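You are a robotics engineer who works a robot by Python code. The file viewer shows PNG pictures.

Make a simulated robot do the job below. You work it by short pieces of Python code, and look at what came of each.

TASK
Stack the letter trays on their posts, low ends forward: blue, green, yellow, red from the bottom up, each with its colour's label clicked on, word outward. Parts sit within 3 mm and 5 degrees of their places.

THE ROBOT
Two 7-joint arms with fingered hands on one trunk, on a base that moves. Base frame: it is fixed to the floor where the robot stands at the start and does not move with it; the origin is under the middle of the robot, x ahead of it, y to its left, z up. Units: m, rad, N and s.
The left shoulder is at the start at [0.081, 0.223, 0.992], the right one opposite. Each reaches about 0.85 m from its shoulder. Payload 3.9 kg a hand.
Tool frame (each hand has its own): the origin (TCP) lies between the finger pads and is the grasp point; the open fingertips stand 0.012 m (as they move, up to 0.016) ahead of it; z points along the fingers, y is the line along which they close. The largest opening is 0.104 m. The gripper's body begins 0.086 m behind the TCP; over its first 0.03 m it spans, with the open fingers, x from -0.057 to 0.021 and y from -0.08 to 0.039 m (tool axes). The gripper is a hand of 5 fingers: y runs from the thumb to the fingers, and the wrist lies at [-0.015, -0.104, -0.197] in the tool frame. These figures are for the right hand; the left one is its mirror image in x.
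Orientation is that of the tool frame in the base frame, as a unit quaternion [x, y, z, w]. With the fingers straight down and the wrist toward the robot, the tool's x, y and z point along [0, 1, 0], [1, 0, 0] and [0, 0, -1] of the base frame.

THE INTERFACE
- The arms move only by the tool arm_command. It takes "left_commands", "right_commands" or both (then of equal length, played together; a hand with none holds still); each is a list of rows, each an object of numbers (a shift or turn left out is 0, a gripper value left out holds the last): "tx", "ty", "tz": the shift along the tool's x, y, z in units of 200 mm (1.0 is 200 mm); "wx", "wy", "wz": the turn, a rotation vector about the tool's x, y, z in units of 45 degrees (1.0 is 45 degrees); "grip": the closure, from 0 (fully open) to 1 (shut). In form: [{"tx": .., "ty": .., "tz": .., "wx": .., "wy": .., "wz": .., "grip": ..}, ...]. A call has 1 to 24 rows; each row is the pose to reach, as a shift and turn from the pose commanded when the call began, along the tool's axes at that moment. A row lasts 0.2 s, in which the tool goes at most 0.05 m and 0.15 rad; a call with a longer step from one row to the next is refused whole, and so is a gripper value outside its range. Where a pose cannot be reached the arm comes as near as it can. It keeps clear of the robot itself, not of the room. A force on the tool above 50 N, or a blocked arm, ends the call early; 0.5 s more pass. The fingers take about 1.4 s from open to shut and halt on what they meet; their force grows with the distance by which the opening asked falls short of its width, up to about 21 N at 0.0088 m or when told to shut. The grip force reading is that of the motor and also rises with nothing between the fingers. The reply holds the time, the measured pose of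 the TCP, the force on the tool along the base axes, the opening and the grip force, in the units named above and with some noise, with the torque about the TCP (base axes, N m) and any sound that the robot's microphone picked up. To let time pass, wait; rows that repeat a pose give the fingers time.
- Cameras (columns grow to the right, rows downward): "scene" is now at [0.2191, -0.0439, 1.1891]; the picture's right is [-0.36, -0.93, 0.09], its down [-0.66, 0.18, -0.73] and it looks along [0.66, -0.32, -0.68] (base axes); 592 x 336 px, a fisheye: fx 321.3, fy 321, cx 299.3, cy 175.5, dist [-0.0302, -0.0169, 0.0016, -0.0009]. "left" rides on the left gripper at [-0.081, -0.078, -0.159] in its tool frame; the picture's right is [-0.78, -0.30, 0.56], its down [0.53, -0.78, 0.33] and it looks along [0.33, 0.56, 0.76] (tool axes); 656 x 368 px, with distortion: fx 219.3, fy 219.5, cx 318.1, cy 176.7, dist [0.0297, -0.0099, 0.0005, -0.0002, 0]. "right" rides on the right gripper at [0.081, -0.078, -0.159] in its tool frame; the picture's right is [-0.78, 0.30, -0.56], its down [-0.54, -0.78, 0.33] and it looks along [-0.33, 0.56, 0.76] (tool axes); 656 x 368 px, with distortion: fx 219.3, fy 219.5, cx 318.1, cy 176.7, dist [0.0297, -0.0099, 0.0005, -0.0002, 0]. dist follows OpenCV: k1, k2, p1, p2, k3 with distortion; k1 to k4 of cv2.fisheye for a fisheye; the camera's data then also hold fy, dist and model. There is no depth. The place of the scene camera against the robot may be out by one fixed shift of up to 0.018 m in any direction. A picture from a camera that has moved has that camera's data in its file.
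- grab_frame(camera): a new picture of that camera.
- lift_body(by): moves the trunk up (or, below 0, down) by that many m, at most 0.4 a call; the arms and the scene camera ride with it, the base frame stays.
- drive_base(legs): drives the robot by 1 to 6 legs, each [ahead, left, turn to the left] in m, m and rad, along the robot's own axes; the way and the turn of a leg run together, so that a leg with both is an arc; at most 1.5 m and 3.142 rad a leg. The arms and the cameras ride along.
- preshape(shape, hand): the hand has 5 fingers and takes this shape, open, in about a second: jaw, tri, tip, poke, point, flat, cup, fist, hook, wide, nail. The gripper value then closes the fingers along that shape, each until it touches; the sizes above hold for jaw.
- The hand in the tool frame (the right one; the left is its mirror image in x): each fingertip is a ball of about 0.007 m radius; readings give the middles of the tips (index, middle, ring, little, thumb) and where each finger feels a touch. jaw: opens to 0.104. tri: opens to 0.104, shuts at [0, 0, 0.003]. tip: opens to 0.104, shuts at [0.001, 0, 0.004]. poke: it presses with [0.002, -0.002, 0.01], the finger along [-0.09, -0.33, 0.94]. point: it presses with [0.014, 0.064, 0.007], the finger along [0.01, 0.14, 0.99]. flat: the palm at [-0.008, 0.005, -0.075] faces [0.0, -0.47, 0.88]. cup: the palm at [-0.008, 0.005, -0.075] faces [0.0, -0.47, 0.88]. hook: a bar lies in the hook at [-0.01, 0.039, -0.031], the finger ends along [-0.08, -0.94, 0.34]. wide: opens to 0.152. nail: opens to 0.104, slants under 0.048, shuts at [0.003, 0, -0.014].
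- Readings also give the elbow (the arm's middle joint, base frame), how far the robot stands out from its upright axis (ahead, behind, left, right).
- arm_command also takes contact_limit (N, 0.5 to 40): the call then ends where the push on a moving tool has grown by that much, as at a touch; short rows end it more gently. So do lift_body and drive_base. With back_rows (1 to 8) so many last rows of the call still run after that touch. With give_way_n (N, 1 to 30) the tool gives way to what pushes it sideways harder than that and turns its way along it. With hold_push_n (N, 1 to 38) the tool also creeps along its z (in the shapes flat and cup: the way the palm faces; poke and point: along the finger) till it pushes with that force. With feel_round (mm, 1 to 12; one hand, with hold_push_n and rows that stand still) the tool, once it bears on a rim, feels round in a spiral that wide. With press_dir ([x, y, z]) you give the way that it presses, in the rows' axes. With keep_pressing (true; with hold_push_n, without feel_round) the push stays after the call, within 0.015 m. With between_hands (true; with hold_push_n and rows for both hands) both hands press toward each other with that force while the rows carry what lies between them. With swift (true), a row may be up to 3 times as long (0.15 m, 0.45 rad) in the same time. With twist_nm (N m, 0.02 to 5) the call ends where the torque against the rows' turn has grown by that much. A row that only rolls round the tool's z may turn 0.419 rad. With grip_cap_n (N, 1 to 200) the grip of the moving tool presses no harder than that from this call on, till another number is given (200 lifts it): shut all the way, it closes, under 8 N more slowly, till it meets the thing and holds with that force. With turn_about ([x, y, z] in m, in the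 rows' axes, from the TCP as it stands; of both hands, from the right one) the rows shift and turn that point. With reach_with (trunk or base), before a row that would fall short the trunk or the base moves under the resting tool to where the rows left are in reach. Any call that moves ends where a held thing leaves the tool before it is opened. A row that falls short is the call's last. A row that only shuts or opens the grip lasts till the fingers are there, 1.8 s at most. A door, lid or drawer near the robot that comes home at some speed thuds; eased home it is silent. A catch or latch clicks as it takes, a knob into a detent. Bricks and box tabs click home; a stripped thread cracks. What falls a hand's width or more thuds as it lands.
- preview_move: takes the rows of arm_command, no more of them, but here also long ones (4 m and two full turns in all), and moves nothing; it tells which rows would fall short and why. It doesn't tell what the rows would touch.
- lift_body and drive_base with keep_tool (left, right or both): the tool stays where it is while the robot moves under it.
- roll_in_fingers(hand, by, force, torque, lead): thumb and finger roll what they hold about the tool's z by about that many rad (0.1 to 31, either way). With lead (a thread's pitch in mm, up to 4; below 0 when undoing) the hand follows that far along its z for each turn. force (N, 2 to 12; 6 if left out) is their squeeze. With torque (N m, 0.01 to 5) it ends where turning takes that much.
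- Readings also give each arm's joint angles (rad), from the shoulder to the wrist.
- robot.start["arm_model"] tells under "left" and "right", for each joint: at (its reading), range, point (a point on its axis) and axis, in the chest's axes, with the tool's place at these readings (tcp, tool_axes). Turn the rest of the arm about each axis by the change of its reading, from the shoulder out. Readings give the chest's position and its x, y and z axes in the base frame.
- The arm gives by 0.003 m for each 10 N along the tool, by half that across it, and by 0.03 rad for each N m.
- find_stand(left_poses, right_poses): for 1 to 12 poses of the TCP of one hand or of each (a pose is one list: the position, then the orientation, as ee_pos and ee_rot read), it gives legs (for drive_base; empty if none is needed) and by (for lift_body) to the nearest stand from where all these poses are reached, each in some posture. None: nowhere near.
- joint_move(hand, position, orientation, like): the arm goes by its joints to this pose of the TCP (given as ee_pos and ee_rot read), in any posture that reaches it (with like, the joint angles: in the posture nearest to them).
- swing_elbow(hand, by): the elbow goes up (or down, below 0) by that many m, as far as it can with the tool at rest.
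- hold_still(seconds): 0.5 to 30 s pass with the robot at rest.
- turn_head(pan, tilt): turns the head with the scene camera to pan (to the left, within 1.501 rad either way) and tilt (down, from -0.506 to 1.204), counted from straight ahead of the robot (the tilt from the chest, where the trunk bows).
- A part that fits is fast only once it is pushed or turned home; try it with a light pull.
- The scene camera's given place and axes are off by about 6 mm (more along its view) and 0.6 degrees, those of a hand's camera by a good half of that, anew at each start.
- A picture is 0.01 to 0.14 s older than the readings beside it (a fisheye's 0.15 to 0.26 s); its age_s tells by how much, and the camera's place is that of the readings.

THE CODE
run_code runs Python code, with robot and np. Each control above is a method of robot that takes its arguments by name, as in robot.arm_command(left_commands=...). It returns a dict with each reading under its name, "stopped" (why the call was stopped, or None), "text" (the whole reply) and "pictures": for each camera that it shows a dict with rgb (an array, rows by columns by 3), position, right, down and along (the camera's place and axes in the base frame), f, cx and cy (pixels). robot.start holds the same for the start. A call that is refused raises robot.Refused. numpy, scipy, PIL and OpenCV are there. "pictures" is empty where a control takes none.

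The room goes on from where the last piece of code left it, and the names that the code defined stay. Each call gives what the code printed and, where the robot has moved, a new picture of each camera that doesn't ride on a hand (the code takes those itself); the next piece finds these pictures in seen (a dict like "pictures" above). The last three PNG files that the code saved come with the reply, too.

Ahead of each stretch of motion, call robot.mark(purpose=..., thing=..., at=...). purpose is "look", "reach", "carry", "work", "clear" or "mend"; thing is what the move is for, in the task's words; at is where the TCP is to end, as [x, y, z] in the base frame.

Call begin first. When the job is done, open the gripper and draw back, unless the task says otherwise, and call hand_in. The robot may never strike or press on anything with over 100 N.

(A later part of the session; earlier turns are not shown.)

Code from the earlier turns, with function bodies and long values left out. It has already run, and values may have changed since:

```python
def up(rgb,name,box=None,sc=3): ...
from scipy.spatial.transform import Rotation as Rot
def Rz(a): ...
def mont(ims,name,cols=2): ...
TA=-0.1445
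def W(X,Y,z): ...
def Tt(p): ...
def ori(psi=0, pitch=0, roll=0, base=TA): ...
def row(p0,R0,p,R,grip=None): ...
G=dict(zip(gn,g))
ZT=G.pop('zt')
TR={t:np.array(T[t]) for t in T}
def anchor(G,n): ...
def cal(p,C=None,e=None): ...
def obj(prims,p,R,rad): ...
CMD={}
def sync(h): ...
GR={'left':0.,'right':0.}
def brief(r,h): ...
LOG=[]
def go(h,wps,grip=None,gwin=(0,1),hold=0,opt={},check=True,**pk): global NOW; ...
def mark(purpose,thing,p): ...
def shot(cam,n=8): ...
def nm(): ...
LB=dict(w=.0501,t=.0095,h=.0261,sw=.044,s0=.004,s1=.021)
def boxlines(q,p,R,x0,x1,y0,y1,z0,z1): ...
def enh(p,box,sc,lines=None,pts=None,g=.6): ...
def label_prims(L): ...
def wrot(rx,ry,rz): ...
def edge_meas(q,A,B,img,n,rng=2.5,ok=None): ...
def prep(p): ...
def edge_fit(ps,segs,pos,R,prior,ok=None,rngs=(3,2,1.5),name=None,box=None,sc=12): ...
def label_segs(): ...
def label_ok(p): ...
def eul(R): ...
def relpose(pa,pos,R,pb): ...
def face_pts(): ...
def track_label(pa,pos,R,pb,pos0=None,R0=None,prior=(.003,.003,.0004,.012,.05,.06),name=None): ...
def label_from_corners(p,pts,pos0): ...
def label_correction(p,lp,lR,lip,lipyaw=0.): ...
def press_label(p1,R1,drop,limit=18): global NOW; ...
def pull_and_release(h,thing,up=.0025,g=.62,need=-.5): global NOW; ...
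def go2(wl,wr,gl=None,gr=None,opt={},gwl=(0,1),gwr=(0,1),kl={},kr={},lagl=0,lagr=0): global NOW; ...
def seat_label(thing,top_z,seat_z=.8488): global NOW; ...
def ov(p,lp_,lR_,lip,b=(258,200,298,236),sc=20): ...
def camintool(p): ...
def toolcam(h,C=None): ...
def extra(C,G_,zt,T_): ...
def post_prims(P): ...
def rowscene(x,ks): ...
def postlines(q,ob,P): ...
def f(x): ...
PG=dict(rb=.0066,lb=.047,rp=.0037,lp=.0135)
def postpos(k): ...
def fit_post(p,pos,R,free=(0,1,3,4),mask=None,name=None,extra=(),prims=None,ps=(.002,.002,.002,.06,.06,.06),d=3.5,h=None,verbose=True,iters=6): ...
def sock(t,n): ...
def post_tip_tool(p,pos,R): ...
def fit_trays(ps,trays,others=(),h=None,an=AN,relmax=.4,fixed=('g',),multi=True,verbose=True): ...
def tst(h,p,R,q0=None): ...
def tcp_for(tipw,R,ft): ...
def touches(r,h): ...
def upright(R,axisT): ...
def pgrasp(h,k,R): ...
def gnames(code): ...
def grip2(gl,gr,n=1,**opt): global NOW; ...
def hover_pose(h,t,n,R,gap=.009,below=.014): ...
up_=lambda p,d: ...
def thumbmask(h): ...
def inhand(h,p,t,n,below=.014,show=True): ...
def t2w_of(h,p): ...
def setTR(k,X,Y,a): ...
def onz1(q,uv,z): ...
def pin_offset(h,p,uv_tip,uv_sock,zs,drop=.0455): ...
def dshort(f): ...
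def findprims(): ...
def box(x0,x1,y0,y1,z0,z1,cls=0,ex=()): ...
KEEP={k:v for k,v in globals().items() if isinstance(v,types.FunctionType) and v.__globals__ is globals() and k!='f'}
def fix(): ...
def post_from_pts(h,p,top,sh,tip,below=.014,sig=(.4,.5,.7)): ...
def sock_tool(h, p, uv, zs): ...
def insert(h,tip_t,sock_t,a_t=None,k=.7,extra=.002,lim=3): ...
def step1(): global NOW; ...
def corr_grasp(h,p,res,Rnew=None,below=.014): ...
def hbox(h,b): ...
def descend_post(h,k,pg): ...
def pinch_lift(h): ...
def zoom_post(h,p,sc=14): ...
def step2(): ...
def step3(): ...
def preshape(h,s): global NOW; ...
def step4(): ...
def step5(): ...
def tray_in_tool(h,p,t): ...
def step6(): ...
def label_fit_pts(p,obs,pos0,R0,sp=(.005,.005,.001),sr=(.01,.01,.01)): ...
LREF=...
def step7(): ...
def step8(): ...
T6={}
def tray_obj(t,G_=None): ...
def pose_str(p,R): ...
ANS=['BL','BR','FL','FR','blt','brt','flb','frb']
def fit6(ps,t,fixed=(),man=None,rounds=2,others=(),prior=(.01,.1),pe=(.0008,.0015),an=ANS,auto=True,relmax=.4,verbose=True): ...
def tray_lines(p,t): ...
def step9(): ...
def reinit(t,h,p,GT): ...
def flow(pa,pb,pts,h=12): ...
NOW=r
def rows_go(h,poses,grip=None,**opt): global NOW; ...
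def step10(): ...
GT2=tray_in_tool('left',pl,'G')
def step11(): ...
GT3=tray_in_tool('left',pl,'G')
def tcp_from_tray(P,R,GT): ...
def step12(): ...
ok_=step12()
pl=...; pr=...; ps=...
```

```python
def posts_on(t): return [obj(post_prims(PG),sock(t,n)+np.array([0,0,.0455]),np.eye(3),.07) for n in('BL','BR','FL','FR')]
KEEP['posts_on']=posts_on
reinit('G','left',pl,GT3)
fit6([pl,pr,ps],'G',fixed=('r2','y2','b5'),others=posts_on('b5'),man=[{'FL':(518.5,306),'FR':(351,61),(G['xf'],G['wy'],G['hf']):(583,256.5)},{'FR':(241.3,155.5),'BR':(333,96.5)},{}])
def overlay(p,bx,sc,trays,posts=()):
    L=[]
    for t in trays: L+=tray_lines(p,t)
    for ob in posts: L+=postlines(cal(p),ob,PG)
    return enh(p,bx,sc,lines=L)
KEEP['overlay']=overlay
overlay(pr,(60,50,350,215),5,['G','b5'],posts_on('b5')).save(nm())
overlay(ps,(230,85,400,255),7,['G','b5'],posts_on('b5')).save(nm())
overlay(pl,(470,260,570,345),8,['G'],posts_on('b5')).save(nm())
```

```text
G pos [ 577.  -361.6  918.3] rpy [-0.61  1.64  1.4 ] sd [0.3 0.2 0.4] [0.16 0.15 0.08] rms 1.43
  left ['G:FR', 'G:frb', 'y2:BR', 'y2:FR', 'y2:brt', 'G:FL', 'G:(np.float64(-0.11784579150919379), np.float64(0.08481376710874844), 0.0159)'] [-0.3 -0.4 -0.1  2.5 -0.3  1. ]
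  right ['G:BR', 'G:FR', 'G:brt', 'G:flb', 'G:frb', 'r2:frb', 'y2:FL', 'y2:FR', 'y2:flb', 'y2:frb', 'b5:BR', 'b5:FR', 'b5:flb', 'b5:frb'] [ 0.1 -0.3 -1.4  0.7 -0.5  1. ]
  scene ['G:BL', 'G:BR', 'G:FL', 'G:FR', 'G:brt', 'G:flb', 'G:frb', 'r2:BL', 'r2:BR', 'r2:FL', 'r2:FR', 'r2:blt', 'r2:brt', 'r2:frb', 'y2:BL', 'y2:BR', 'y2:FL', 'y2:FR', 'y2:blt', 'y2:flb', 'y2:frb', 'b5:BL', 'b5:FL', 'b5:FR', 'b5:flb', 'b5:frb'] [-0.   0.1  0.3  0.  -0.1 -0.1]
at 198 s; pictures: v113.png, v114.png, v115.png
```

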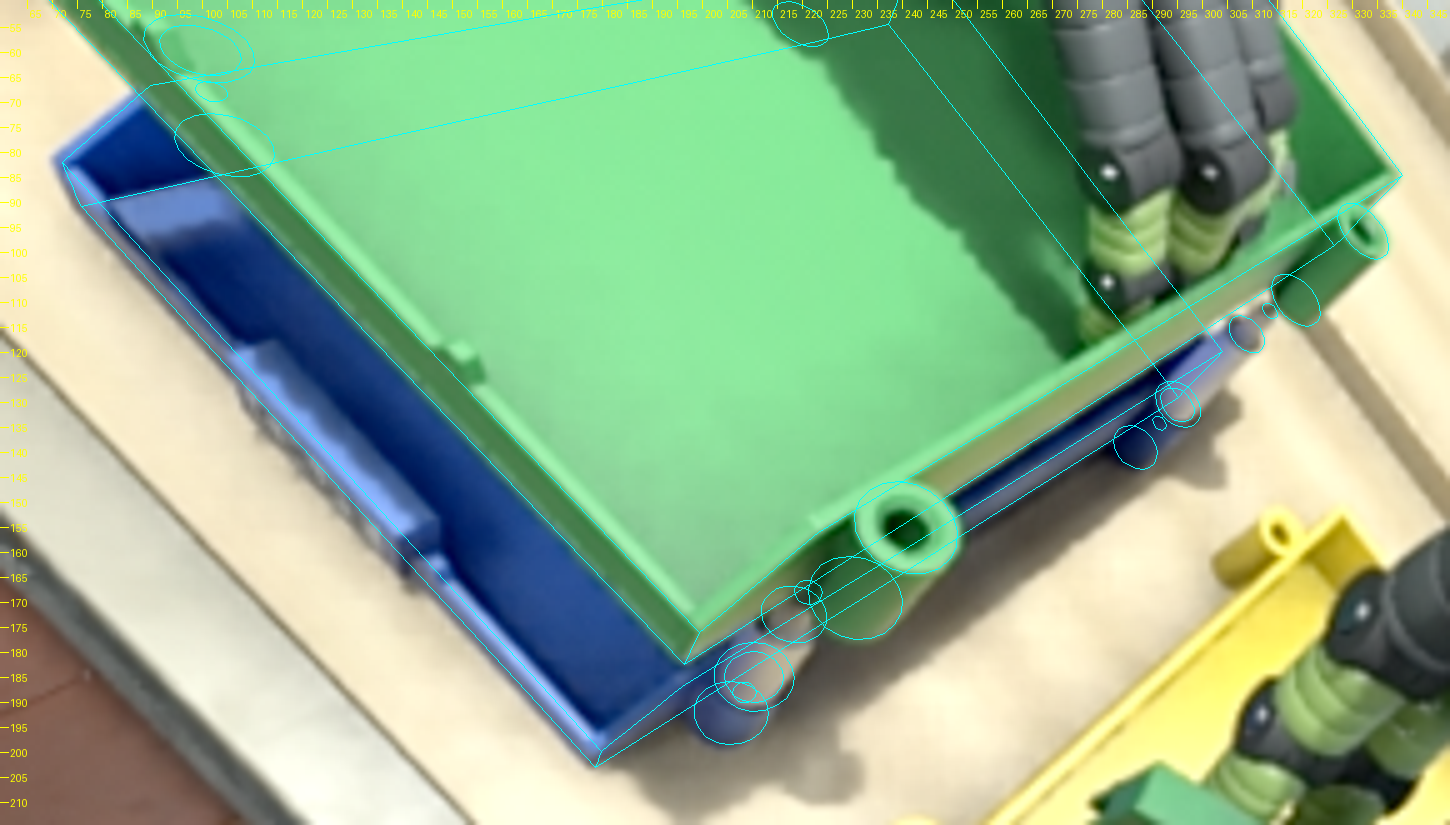

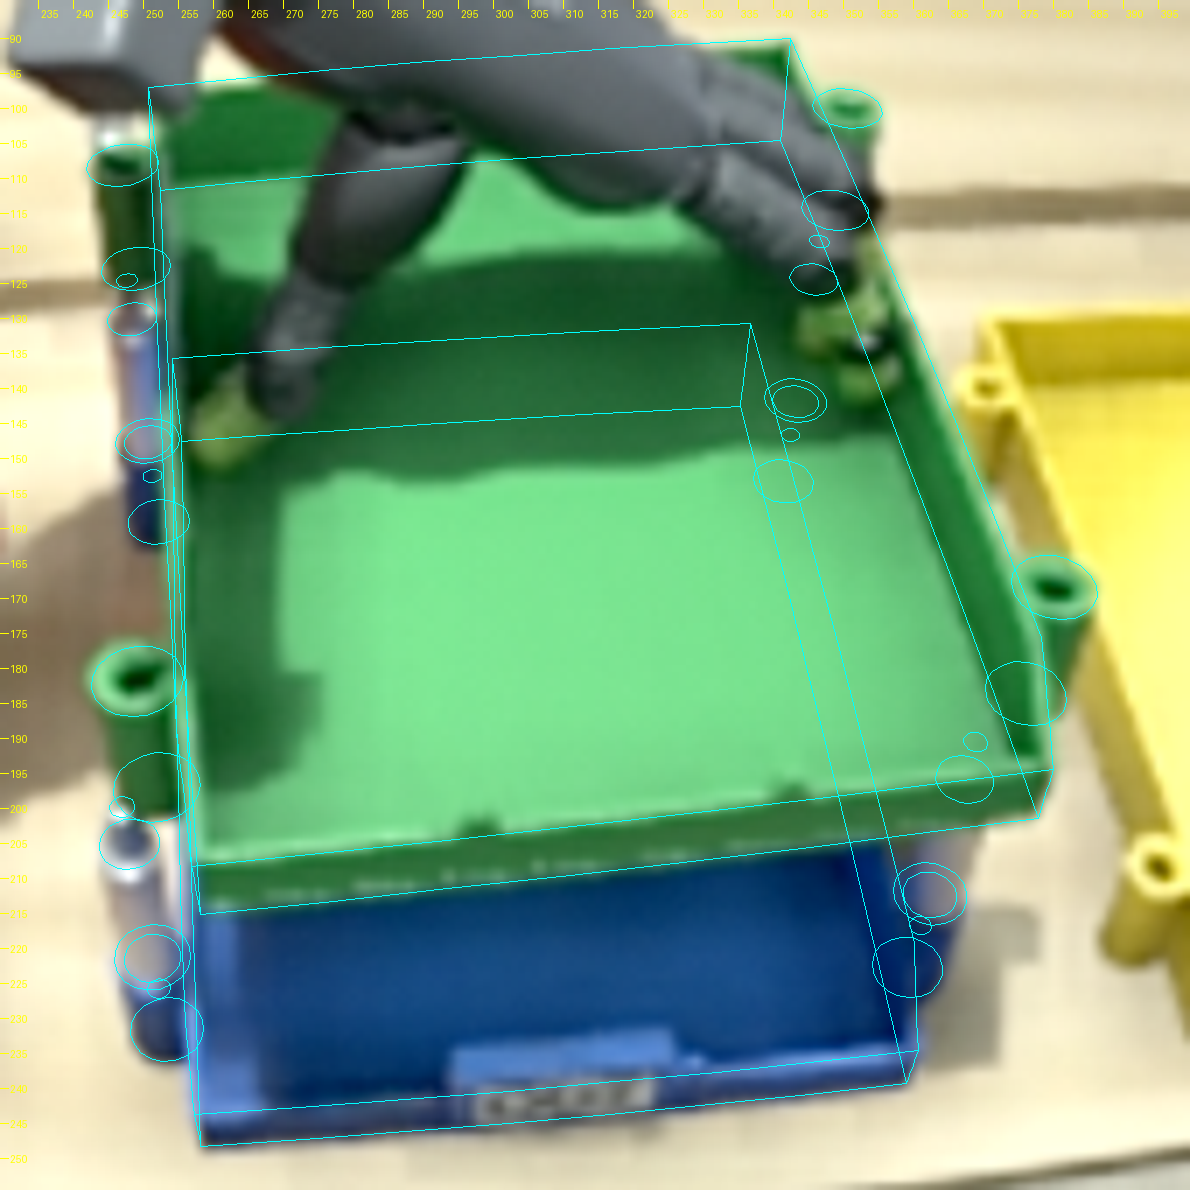

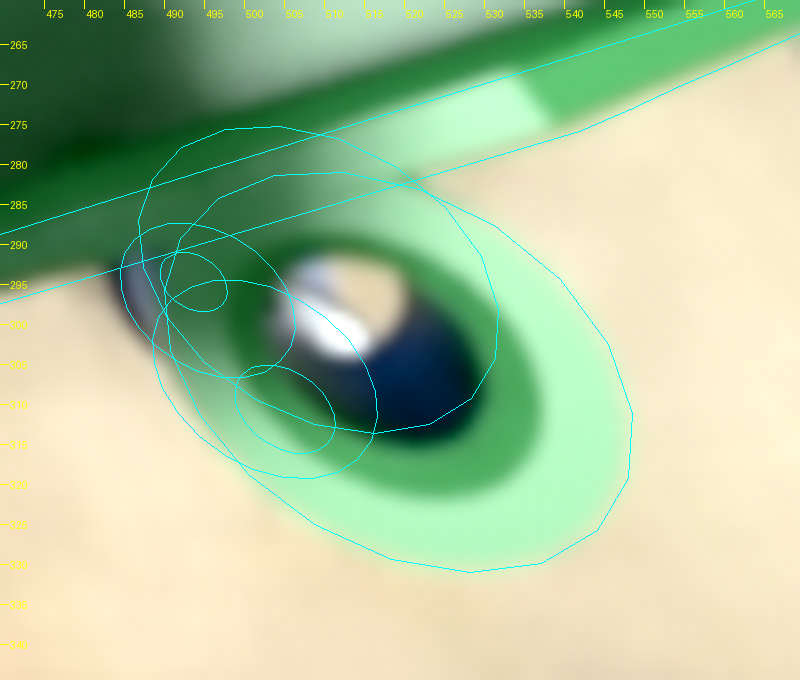

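```python
TR['b6']=TR['b5'].copy()
fit_trays([pr,ps],['b6'],others=posts_on('b6')+[tray_obj('G')],fixed=('r2','y2'))
fit6([pl,pr,ps],'G',fixed=('r2','y2','b6'),others=posts_on('b6'),man=[{'FL':(518.5,306),'FR':(351,61),(G['xf'],G['wy'],G['hf']):(583,256.5)},{'FR':(241.3,155.5),'BR':(333,96.5)},{}])
for n_ in('BL','BR','FL','FR'):
    a_=anchor(G,n_).copy();a_[2]=0;print(n_,((Tt(T6['G'][0]+T6['G'][1]@a_)-Tt(sock('b6',n_))-[0,0,.059])*1000).round(1))
GT4=tray_in_tool('left',pl,'G');print(GT4[0]*1000,Rot.from_matrix(GT4[1]).as_euler('xyz',degrees=True))
mont([overlay(ps,(235,185,275,245),12,['G','b6'],posts_on('b6')),overlay(pr,(190,140,255,200),12,['G','b6'],posts_on('b6'))],nm(),2)
```

```text
b6 [ 577.8 -355.8] -0.35
right 9 [-0.2 -0.3 -1.2  0.4 -0.8 -0.3]
scene 19 [ 0.4  0.1  0.1 -0.2 -0.4  0.3]
rms 0.78
G pos [ 576.7 -361.6  918.2] rpy [-0.6   1.66  1.43] sd [0.2 0.2 0.4] [0.16 0.16 0.07] rms 1.17
  left ['G:FR', 'G:frb', 'y2:BR', 'y2:FR', 'y2:brt', 'G:FL', 'G:(np.float64(-0.11784579150919379), np.float64(0.08481376710874844), 0.0159)'] [-0.1 -0.6 -0.1  2.2 -0.4  0.7]
  right ['G:BR', 'G:FR', 'G:brt', 'G:flb', 'G:frb', 'r2:frb', 'y2:FL', 'y2:FR', 'y2:flb', 'y2:frb', 'b6:BR', 'b6:FR', 'b6:flb', 'b6:frb'] [ 0.1 -0.1 -1.4  0.8 -1.2  0.3]
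  scene ['G:BL', 'G:BR', 'G:FL', 'G:FR', 'G:flb', 'G:frb', 'r2:BL', 'r2:BR', 'r2:FL', 'r2:FR', 'r2:blt', 'r2:brt', 'r2:frb', 'y2:BL', 'y2:BR', 'y2:FL', 'y2:FR', 'y2:blt', 'y2:flb', 'y2:frb', 'b6:BL', 'b6:FL', 'b6:FR', 'b6:flb', 'b6:frb'] [ 0.2  0.3  0.1 -0.1 -0.2 -0.2]
BL [-4.1 -3.2  8.5]
BR [ 1.7 -3.1 10.4]
FL [-3.9 -8.4 13.4]
FR [ 1.8 -8.4 15.3]
[-3.8371  8.0871  7.2056] [176.3323  -1.2995   1.9892]
at 198 s; pictures: v116.png
```

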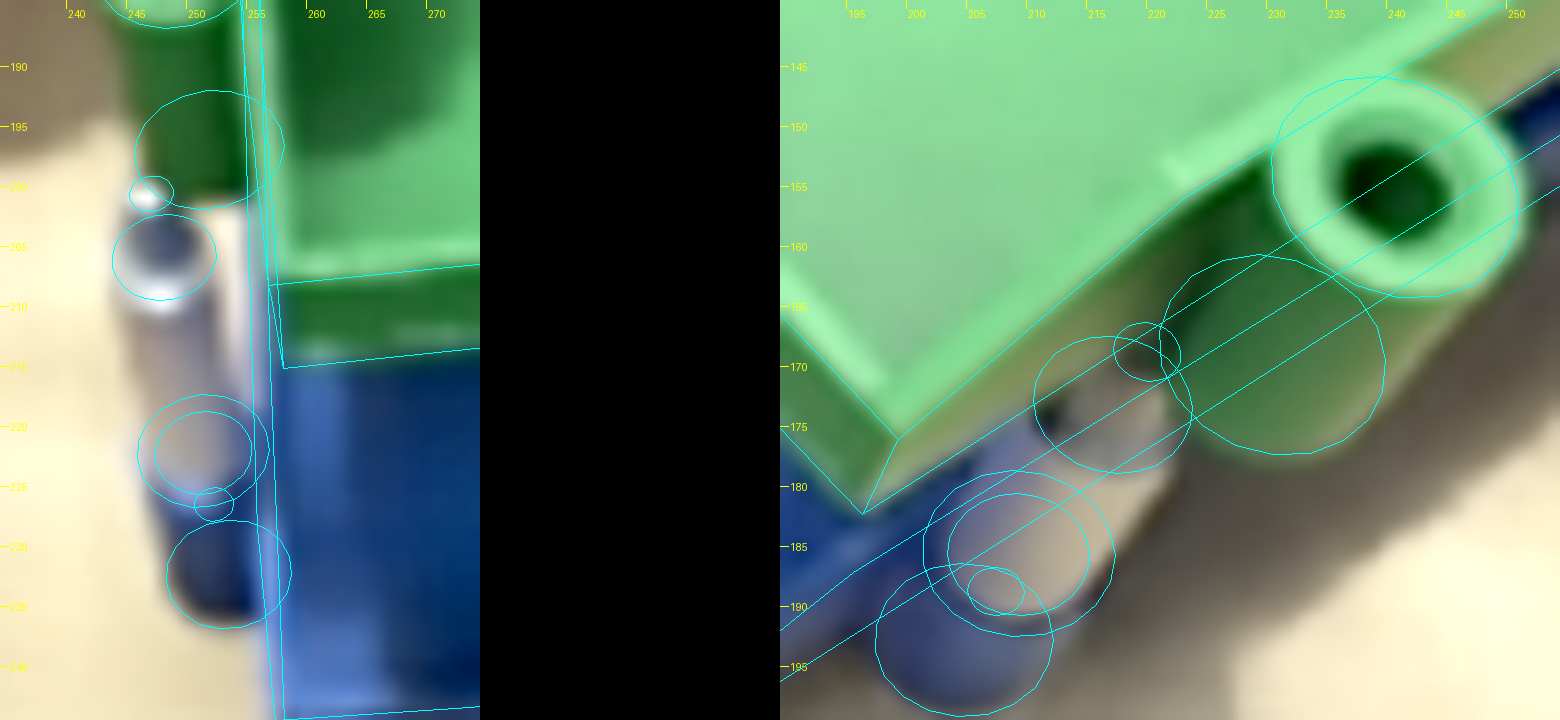

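```python
def moved(h,cur,tgt):
    pc,Rc=CMD[h];D=tgt[1]@cur[1].T;return tgt[0]+D@(pc-cur[0]),D@Rc
def over(t,dz): 
    ob=tray_obj(t);return ob['p']+np.array([0,0,.0331+.0455+dz]),Rz(np.arctan2(ob['R'][1,0],ob['R'][0,0]))
def socket_errors(t,b):
    for n_ in('BL','BR','FL','FR'):
        a_=anchor(G,n_).copy();a_[2]=0;print(n_,((Tt(T6[t][0]+T6[t][1]@a_)-Tt(sock(b,n_))-[0,0,.0455])*1000).round(1),end=' ')
    print()
KEEP.update(moved=moved,over=over,socket_errors=socket_errors)
tg_=over('b6',.017)
r=go('left',[moved('left',T6['G'],tg_)],step=.005)
pl=shot('left',8);pr=shot('right',8);ps=shot('scene',6)
reinit('G','left',pl,GT4)
fit6([pl,pr,ps],'G',fixed=('r2','y2','b6'),others=posts_on('b6'),verbose=True)
socket_errors('G','b6')
mont([overlay(ps,(235,180,275,240),10,['G'],posts_on('b6')),overlay(pr,(190,140,255,200),10,['G'],posts_on('b6')),overlay(pl,(485,270,560,335),9,['G'],posts_on('b6'))],nm(),3)
```

```text
left t 199.1 T [ 582.  -347.1  918.8] rot [  3.9   1.8 -88.5] F [ 0.3 -0.3 -2.8] M [ 0.03 -0.01  0.  ] w 0.148 gf 0.0 elb [0.44 0.01 1.11] stop None
   > left_touch: [[-0.0069, 0.0887, -0.016], [0.01, 0.0895, -0.0278], [0.0231, 0.0898, -0.021], -, [-0.0065, -0.074, -0.0033]]
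   > right_touch: [[0.0076, 0.0035, 0.0043], [-0.0076, 0.0027, 0.0035], -, -, [-0.0003, -0.0063, 0.0022]]
   > left joints allow a turn about the tool's z of: [1.222, -3.142]
G pos [ 576.5 -354.8  910.3] rpy [ 0.16  0.26 -0.69] sd [0.2 0.2 0.4] [0.17 0.17 0.09] rms 1.40
  left ['G:FR', 'G:frb', 'r2:frb', 'y2:BR', 'y2:FR', 'y2:brt'] [ 1.5 -0.6 -0.9  0.4  0.8 -0.3]
  right ['G:BR', 'G:FR', 'G:brt', 'G:flb', 'G:frb', 'r2:frb', 'y2:FL', 'y2:FR', 'y2:flb', 'y2:frb', 'b6:BR', 'b6:FR', 'b6:flb'] [ 0.3  0.3 -1.1  1.  -1.7  0.3]
  scene ['G:BL', 'G:BR', 'G:FL', 'G:FR', 'G:brt', 'G:flb', 'G:frb', 'r2:BL', 'r2:BR', 'r2:FL', 'r2:FR', 'r2:blt', 'r2:brt', 'r2:frb', 'y2:BL', 'y2:BR', 'y2:FL', 'y2:FR', 'y2:blt', 'y2:flb', 'y2:frb', 'b6:FL', 'b6:FR', 'b6:flb', 'b6:frb'] [-0.1  0.1  0.3 -0.   0.2 -0.1]
BL [-0.8  0.5 17.4] BR [-1.9  0.5 16.9] FL [-0.8  1.5 18.2] FR [-1.9  1.5 17.7]
at 199 s; pictures: scene
```

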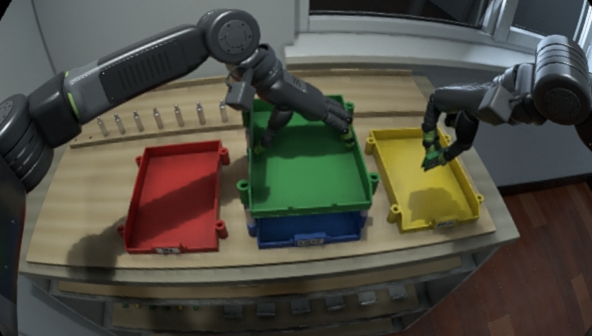

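```python
GT5=tray_in_tool('left',pl,'G')
a_=moved('left',T6['G'],over('b6',.0145));b_=moved('left',T6['G'],over('b6',-.005))
mark('carry','green tray onto the blue tray posts',b_[0])
r=go('left',[a_,b_],step=.004,opt=dict(contact_limit=7))
pl=shot('left',8);pr=shot('right',8);ps=shot('scene',6)
reinit('G','left',pl,GT5)
fit6([pl,pr,ps],'G',fixed=('r2','y2','b6'),others=posts_on('b6'),verbose=True)
socket_errors('G','b6')
mont([enh(ps,(235,110,285,240),6),enh(pr,(190,90,340,210),6)],nm(),2)
```

```text
left t 201.4 T [ 583.4 -348.2  900.8] rot [  4.    1.1 -87.9] F [ 0.  -0.2  1. ] M [ 0.02 -0.04  0.02] w 0.1475 gf 0.0 elb [0.44 0.01 1.1 ] stop stopped in row 8 (left hand): the force on the tool changed by as much as was asked; the commanded pose now lies on the row's line, as far along as the tool got
   > left_touch: [[-0.007, 0.0896, -0.0146], [0.0097, 0.0892, -0.0286], [0.0243, 0.0897, -0.0197], -, [-0.0049, -0.0737, -0.0029]]
   > right_touch: [[0.0083, 0.004, 0.0035], [-0.0071, 0.0043, 0.0036], -, -, [-0.0004, -0.0056, 0.0024]]
   > left joints allow a turn about the tool's z of: [1.222, -3.142]
   > stopped in row 8 (left hand): the force on the tool changed by as much as was asked; the commanded pose now lies on the row's line, as far along as the tool got
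G pos [ 578.3 -356.2  893.3] rpy [-0.42 -0.07 -0.55] sd [0.3 0.2 0.4] [0.18 0.18 0.09] rms 0.68
  left ['G:FR', 'G:frb', 'y2:BR', 'y2:FR', 'y2:brt'] [ 0.5  0.1 -0.3  2.5  0.5  0.8]
  right ['G:BR', 'G:FR', 'G:brt', 'G:flb', 'G:frb', 'r2:frb', 'y2:FL', 'y2:FR', 'y2:flb', 'y2:frb', 'b6:BR', 'b6:FR', 'b6:flb'] [ 0.3  0.1 -1.2  0.7 -1.5  0.4]
  scene ['G:BR', 'G:FL', 'G:FR', 'G:brt', 'G:flb', 'G:frb', 'r2:BL', 'r2:BR', 'r2:FL', 'r2:FR', 'r2:blt', 'r2:brt', 'r2:frb', 'y2:BL', 'y2:BR', 'y2:FL', 'y2:FR', 'y2:blt', 'y2:flb', 'y2:frb', 'b6:FL', 'b6:flb', 'b6:frb'] [ 0.3  0.2  0.3  0.  -0.3 -0.3]
BL [ 0.9 -0.7 -0. ] BR [ 0.2 -0.7  1.3] FL [ 0.9 -0.1 -0.3] FR [ 0.2 -0.1  1.1]
at 201 s; pictures: scene, v118.png
```

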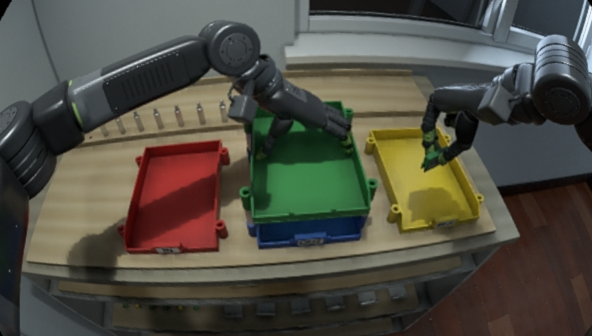

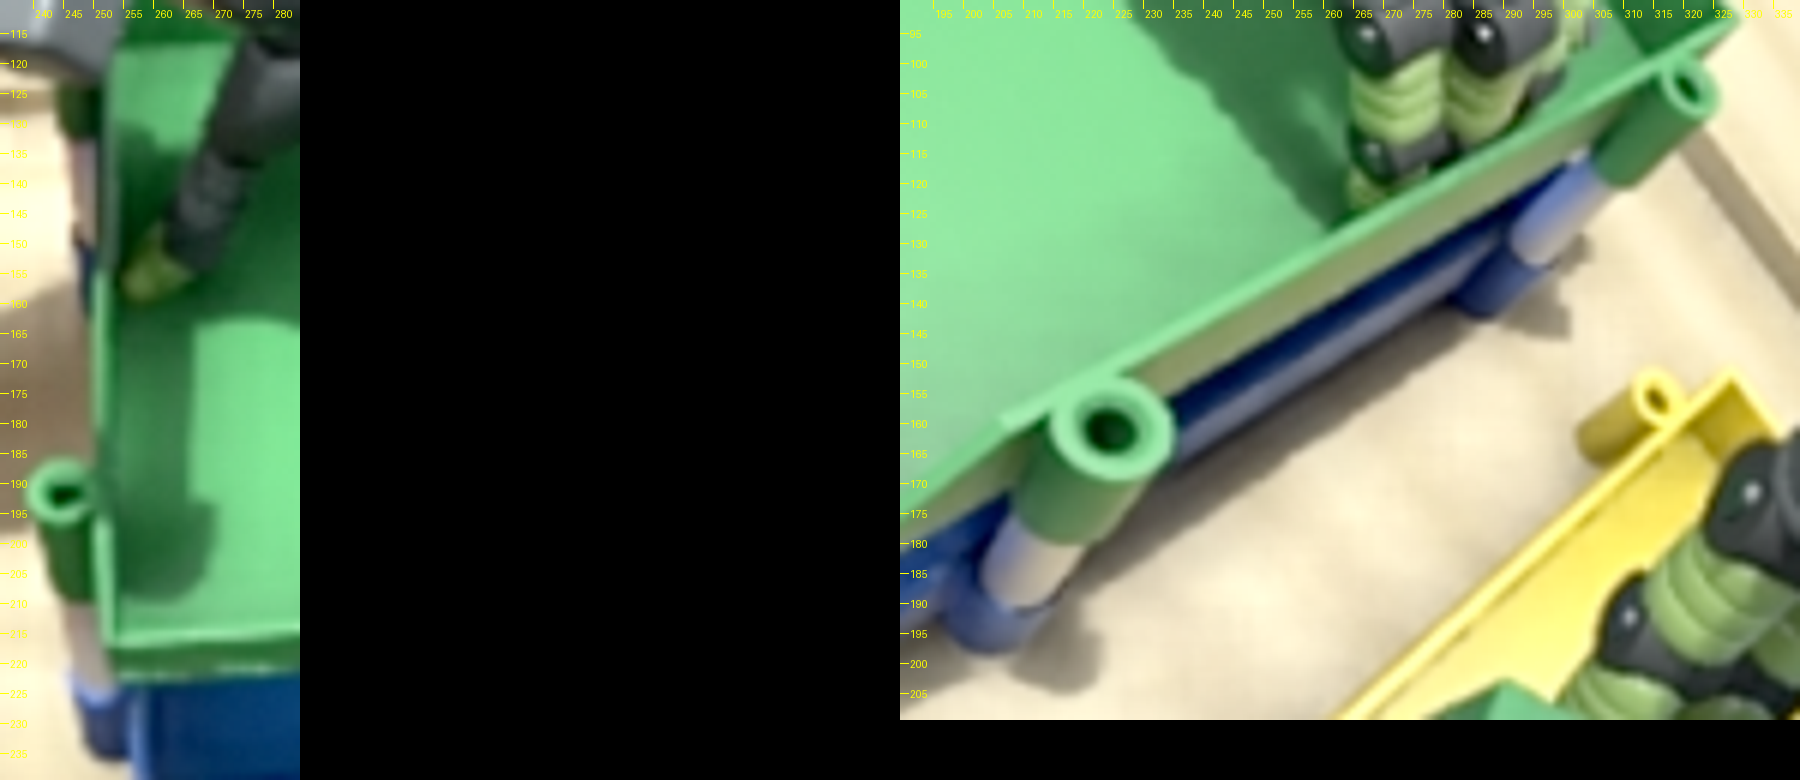

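```python
sync('left')
for k in ['label_correction','press_label','seat_label','pull_and_release','fit_lip']:
    print(k,':',dshort(globals()[k]).replace('<BINARY_SU>','[]').replace('<BINARY_OP>','').replace('<STORE_FAS>','=:').replace('+ NULL|self','').replace('+ NULL','').replace('<CALL>','()').replace('<BUILD_LIS>','L').replace('<BUILD_TUP>','T')[:2200]);print()
```

```text
label_correction : CMD 'right' [] <UNPACK_SE> p0, R0_=: eul  lR () e=: wrot  0 e 1 [] <UNARY_NEG> lipyaw, e 2 [] - () dR=: tool  p 'now' [] 'right' () 0 [] pt=: lp, lR L (0, 0, -0.024) <LIST_EXTE> @ + mouth, pt=: dR, mouth pt - @ + m2=: W  lip 0 [] 0.0006 + lip 1 [] 0.0003 - 0 () m2 - d=: 0 d 2 <STORE_SUB> print  'shift' Tt  d () 1000 * round  1 () 'turn' e <UNARY_NEG> round  1 () () <POP_TOP> p0, d + dR, R0_ @ T <RETURN_VA>

press_label : CMD 'right' [] <UNPACK_SE> p0, R0_=: np r_ 0.0005 0.0015 np arange  0.0035 drop 0.0001 + 0.002 () T [] zs=: zs <GET_ITER> z <SWAP> L <SWAP> <GET_ITER> to L2<FOR_ITER> z=: row  p0, R0_ p1 0 0 z L - R1 () <LIST_APPE> to L1<JUMP_BACK> <END_FOR> <POP_TOP> rows=: z=: robot arm_command  rows, limit ('right_commands', 'contact_limit') <CALL_KW> r, r=: NOW<STORE_GLO> LOG append  r () <POP_TOP> brief  r 'right' () <POP_TOP> r 'stopped' [] <TO_BOOL> to L3<POP_JUMP_> sync  'right' () <POP_TOP> r <RETURN_VA> p1 0 0 zs -1 [] L - R1 T CMD 'right' <STORE_SUB> r <RETURN_VA> <SWAP> <POP_TOP> <SWAP> z=: <RERAISE>

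seat_label : CMD 'right' [] <UNPACK_SE> p0, R0_=: top_z, seat_z - drop=: tool  NOW 'right' () 0 [] 2 [] z0=: mark  'work' thing, p0 0 0 drop L - () <POP_TOP> np arange  0.002 drop 0.004 - 0.002 () zs=: robot arm_command  zs <GET_ITER> z <SWAP> L <SWAP> <GET_ITER> to L2<FOR_ITER> z=: row  p0, R0_ p0 0 0 z L - R0_ () <LIST_APPE> to L1<JUMP_BACK> <END_FOR> <POP_TOP> <SWAP> z=: 6 ('right_commands', 'contact_limit') <CALL_KW> r, r=: NOW<STORE_GLO> LOG append  r () <POP_TOP> brief  r 'right' () <POP_TOP> r 'stopped' [] <TO_BOOL> to L3<POP_JUMP_> sync  'right' () <POP_TOP> to L4<JUMP_FORW> p0 0 0 zs -1 [] L - R0_ T CMD 'right' <STORE_SUB> drop, z0 tool  NOW 'right' () 0 [] 2 [] - - left=: print  'left to go' left () <POP_TOP> left 0.0095 bool(>)<COMPARE_O> to L5<POP_JUMP_> print  'not entered' () <POP_TOP> False<RETURN_CO> CMD 'right' [] <UNPACK_SE> p0, R0_=: np arange  0.002 left 0.0071 + 0.002 () zs=: robot arm_command  zs <GET_ITER> z <SWAP> L <SWAP> <GET_ITER> to L7<FOR_ITER> z=: row  p0, R0_ p0 0 0 z L - R0_ () <LIST_APPE> to L6<JUMP_BACK> <END_FOR> <POP_TOP> <SWAP> z=: 20 ('right_commands', 'contact_limit') <CALL_KW> r, r=: NOW<STORE_GLO> LOG append  r () <POP_TOP> brief  r 'right' () <POP_TOP> r 'stopped' [] <TO_BOOL> to L8<POP_JUMP_> sync  'right' () <POP_TOP> True<RETURN_CO> p0 0 0 zs -1 [] L - R0_ T CMD 'right' <STORE_SUB> True<RETURN_CO> <SWAP> <POP_TOP> <SWAP> z=: <RERAISE> <SWAP> <POP_TOP> <SWAP> z=: <RERAISE>

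pull_and_release : CMD h [] <UNPACK_SE> pc, Rc=: tool  NOW h () 0 [] pm=: max  0 pm 2 [] pc 2 [] - () d=: mark  'work' thing, pm 0 0 up L + () <POP_TOP> robot arm_command () <BUILD_MAP> h '_commands' + d 0.6 * d, up + d, up + d, up + T <GET_ITER> z <SWAP> L <SWAP> <GET_ITER> to L2<FOR_ITER> z=: row  pc, Rc pc 0 0 z L + Rc () <LIST_APPE> to L1<JUMP_BACK> <END_FOR> <POP_TOP> <SWAP> z=: <BUILD_MAP> <DICT_MERG> <CALL_FUNC> r, r=: NOW<STORE_GLO> LOG append  r () <POP_TOP> pc 0 0 d, up + L + Rc T CMD h <STORE_SUB> brief  r, h () <POP_TOP> r, h '_mean force' + [] 2 [] need bool(>)<COMPARE_O> to L3<POP_JUMP_> print  'PULL FREED IT?' () <POP_TOP> False<RETURN_CO> CMD h [] 0 [] pc=: mark  'clear' thing, pm L (0, 0, 0.05) <LIST_EXTE> + () <POP_TOP> robot arm_command () <BUILD_MAP> h '_commands' + row  pc, Rc pc 0 0 up L - Rc () row  pc, Rc pc 0 0 up L - Rc, g () L <BUILD_MAP> <DICT_MERG> <CALL_FUNC> r, r=: NOW<STORE_GLO> LOG append  r () <POP_TOP> pc 0 0 up L - Rc T CMD h <STORE_SUB> g GR h <STORE_SUB> brief  r, h () <POP_TOP> True<RETURN_CO> <SWAP> <POP_TOP> <SWAP> z=: <RERAISE>

fit_lip : ob<MAKE_CELL> tray_obj  t () ob<STORE_DER> dict  p () pg=: 255 p 'f32' [] 255 / 0.6 ** * pg 'f32' <STORE_SUB> cal  p () q=: G 'xf' [] side 0.05 * 0.012 T 14 T G 'sx' [] <UNARY_NEG> side G 'sy' [] * G 'hs' [] T 18 T G 'xf' [] side 0.078 * 0.014 T 12 T T <GET_ITER> loc h <SWAP> L <SWAP> <GET_ITER> to L2<FOR_ITER> <UNPACK_SE> loc, h=: Win  pg proj  q ob 'p' [] ob 'R' [] np array  loc () @ + () 0 [] h 0.6 ('sig',) <CALL_KW> <LIST_APPE> to L1<JUMP_BACK> <END_FOR> <POP_TOP> wins=: loc=: h=: ob T <code object f at 0x7f196a50c160, file "code39", line 5> <MAKE_FUNC> closure<SET_FUNCT> f=: pfit  wins, f 0 0 L 0.0003 0.0003 L 5 False ('iters', 'verbose') <CALL_KW> <UNPACK_SE> x, sd=: name <TO_BOOL> to L3<POP_JUMP_>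 showw  wins, name () <POP_TOP> Tt  ob 'p' [] W  x 0 [] x 1 [] 0 () + ob 'R' [] G 'xf' [] G 't' [] 2 / + 0 G 'hf' [] L @ + () c, c=: <RETURN_VA> <SWAP> <POP_TOP> <SWAP> h=: loc=: <RERAISE>
at 201 s; pictures: none, as the robot has not moved
```

```python
def step13():
    global NOW
    mark('work','green tray, press home and hold down',CMD['left'][0])
    r=robot.arm_command(left_commands=[{}]*3 if False else [{'tz':0.}]*4,hold_push_n=9,keep_pressing=True);NOW=r;LOG.append(r);brief(r,'left');sync('left');print(r['left_fingertips'])
    hp=W(.4625,-.3555,.939)
    mark('carry','green label to the green tray',hp)
    go('right',[(W(.465,-.42,.978),ori(5)),(up_(hp,.018),ori(-.4)),(hp,ori(-.4))])
    print(NOW['left_wrist_force'],NOW['text'][-400:])
step13()
pl=shot('left',8);pr=shot('right',8);ps=shot('scene',6)
up(pl['rgb'],nm(),sc=2);enh(pr,(230,170,350,260),10).save(nm())
```

```text
left t 202.8 T [ 583.6 -348.6  900.6] rot [  4.    1.2 -87.7] F [-0.5  1.4  9.4] M [ 0.09 -0.03  0.18] w 0.148 gf 0.1 elb [0.44 0.01 1.1 ] stop None
   > left_mean force: [-0.41, 0.62, 7.86]
   > left_still pressing with: 9
   > left_touch: [[-0.0073, 0.0887, -0.0146], [0.0096, 0.0893, -0.0277], [0.0249, 0.0899, -0.0202], -, [-0.0056, -0.0751, -0.0028]]
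   > right_mean force: [-0.05, -0.12, -0.2]
   > right_touch: [[0.0093, 0.0045, 0.0032], [-0.0087, 0.005, 0.004], -, -, [-0.0001, -0.0048, 0.0027]]
   > left joints allow a turn about the tool's z of: [1.222, -3.142]
[[-0.0062, 0.0817, -0.0138], [0.01, 0.0784, -0.0097], [0.0275, 0.0839, -0.0171], [0.0463, 0.0773, -0.0367], [-0.0013, -0.0658, -0.0034]]
right t 205.6 T [ 459.9 -356.7  938.8] rot [-0.3  0.2  0.3] F [ 0.2  0.2 -1.1] M [-0.03  0.01  0.04] w 0.0 gf 21.0 elb [ 0.4  -0.67  1.12] stop None
   > left_still pressing with: 9
   > left_touch: [[-0.0084, 0.0874, -0.0166], [0.0117, 0.0879, -0.0291], [0.024, 0.0899, -0.0202], -, [-0.0008, -0.0757, -0.0037]]
   > right_touch: [[0.0106, 0.002, 0.0036], [-0.0135, 0.0049, 0.0062], -, -, [-0.0018, -0.0063, 0.0025]]
   > right joints allow a turn about the tool's z of: [2.094, -3.316]
[-1.2, -0.5, 9.4] ht_elbow: [0.3023, -0.7192, 1.1186]
right joints allow a turn about the tool's z of: [2.094, -3.316]
trunk travel left (down, up): [-0.225, 0.166]
robot x, y, heading: [0.0382, -0.2938, -0.141]
stands out: [0.566, 0.405, 0.36, 0.448]
chest position: [0.0361, -0.2944, 1.1098]
chest axes: [[0.9846, -0.1427, -0.1008], [0.1435, 0.9897, 0.0006], [0.0997, -0.015, 0.9949]]
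head pan, tilt: [-0.101, 0.759]
at 206 s; pictures: scene, v119.png, v120.png
```

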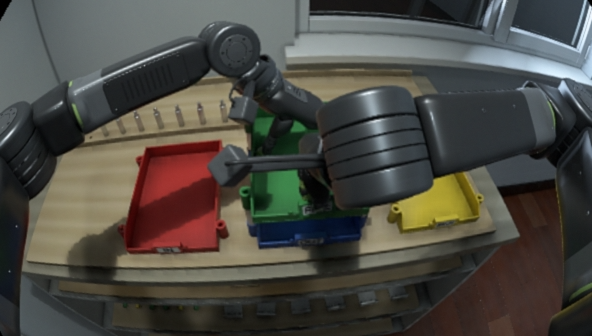

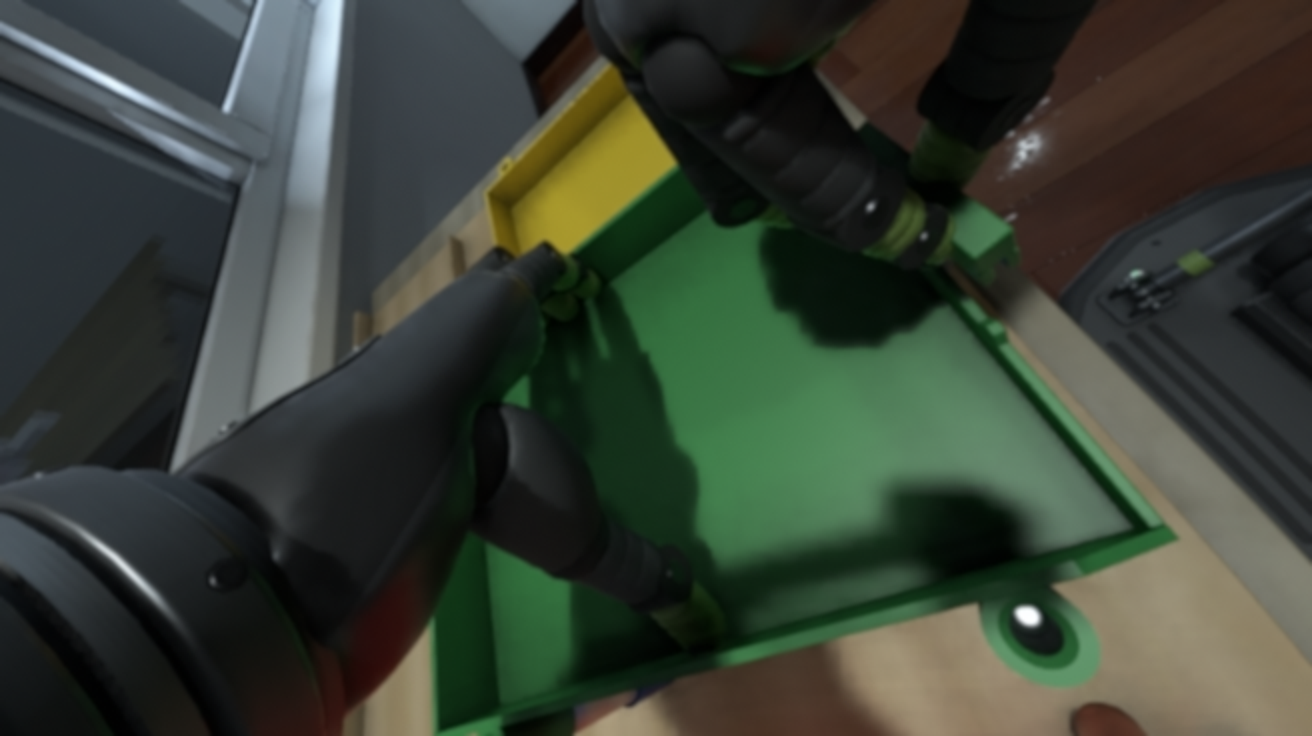

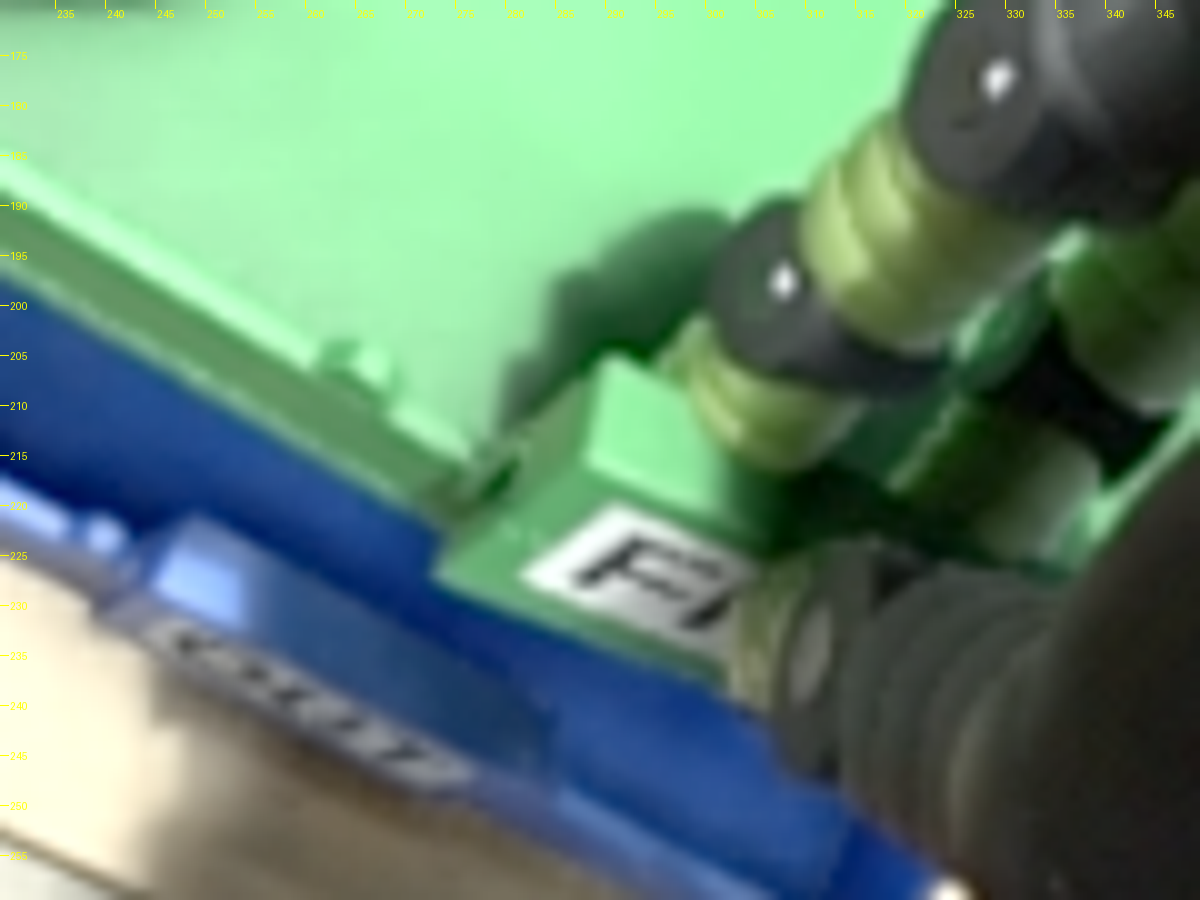

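```python
fit6([pl,pr,ps],'G',fixed=('r2','y2','b6'),others=posts_on('b6'))
socket_errors('G','b6')
lp0,lR0=relpose(LREF[0],LREF[1],LREF[2],pr)
lp1,lR1=label_fit_pts(pr,dict(bl=(290.5,204.7),fl=(287.7,214.2),flb=(272.8,226.8)),lp0,lR0,sp=(.002,.002,.001),sr=(.05,.2,.2));print(pose_str(lp1,lR1))
lp2,lR2=track_label(LREF[0],LREF[1],LREF[2],pr,lp1,lR1,prior=(.003,.003,.0006,.03,.15,.15),name=nm())[:2];print(pose_str(lp2,lR2))
def label_lines(p,lp,lR):
    t,w,h_=LB['t']/2,LB['w']/2,LB['h'];return boxlines(cal(p),lp,lR,-t,t,-w,w,-h_,0)
mont([enh(pl,(455,85,525,180),9,lines=label_lines(pl,lp2,lR2)+tray_lines(pl,'G')),enh(pl,(455,85,525,180),9)],nm(),2)
enh(pr,(255,190,325,250),14,lines=label_lines(pr,lp2,lR2)+tray_lines(pr,'G')).save(nm())
```

```text
G pos [ 577.8 -355.9  896.1] rpy [-1.01 -0.02 -1.05] sd [0.6 0.4 1. ] [0.52 0.28 0.18] rms 1.48
  left ['y2:BR', 'y2:FR', 'y2:brt'] [ 0.  -0.4 -0.3  0.9 -0.   0. ]
  right ['G:BL', 'G:FL', 'G:flb', 'r2:BR', 'r2:FR', 'r2:brt', 'r2:frb', 'y2:frb', 'b6:BL', 'b6:FL', 'b6:flb'] [ 0.2  0.6  0.7  0.  -1.3 -0.3]
  scene ['G:BR', 'G:FL', 'G:FR', 'G:flb', 'G:frb', 'r2:BL', 'r2:BR', 'r2:FL', 'r2:FR', 'r2:blt', 'r2:brt', 'r2:frb', 'y2:BL', 'y2:BR', 'y2:FL', 'y2:FR', 'y2:flb', 'y2:frb', 'b6:FL', 'b6:flb', 'b6:frb'] [ 0.3  0.2  0.1 -0.3 -0.3  0.2]
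BL [ 1.1 -1.2  1.8] BR [-1.2 -1.1  5. ] FL [1.1 0.9 1.7] FR [-1.2  1.   5. ] 
res [ 0.3 -0.2 -0.1  0.3 -0.4 -0.1  0.6 -0.9  0.2 -1.1  1.1  0.2]
pos [ 460.1 -358.7  940.7] rpy [-2.45 12.4   1.74]
label [ 462.5 -360.6  936. ] rot [-3.9 10.3  4.3] mouth [array([ 456.3, -337.4,  910.9]), array([ 460.3, -387.2,  913.9])] cost 1059.9
pos [ 462.5 -360.6  936. ] rpy [-3.49 10.47  4.02]
at 206 s; pictures: v121.png, v122.png, v123.png
```

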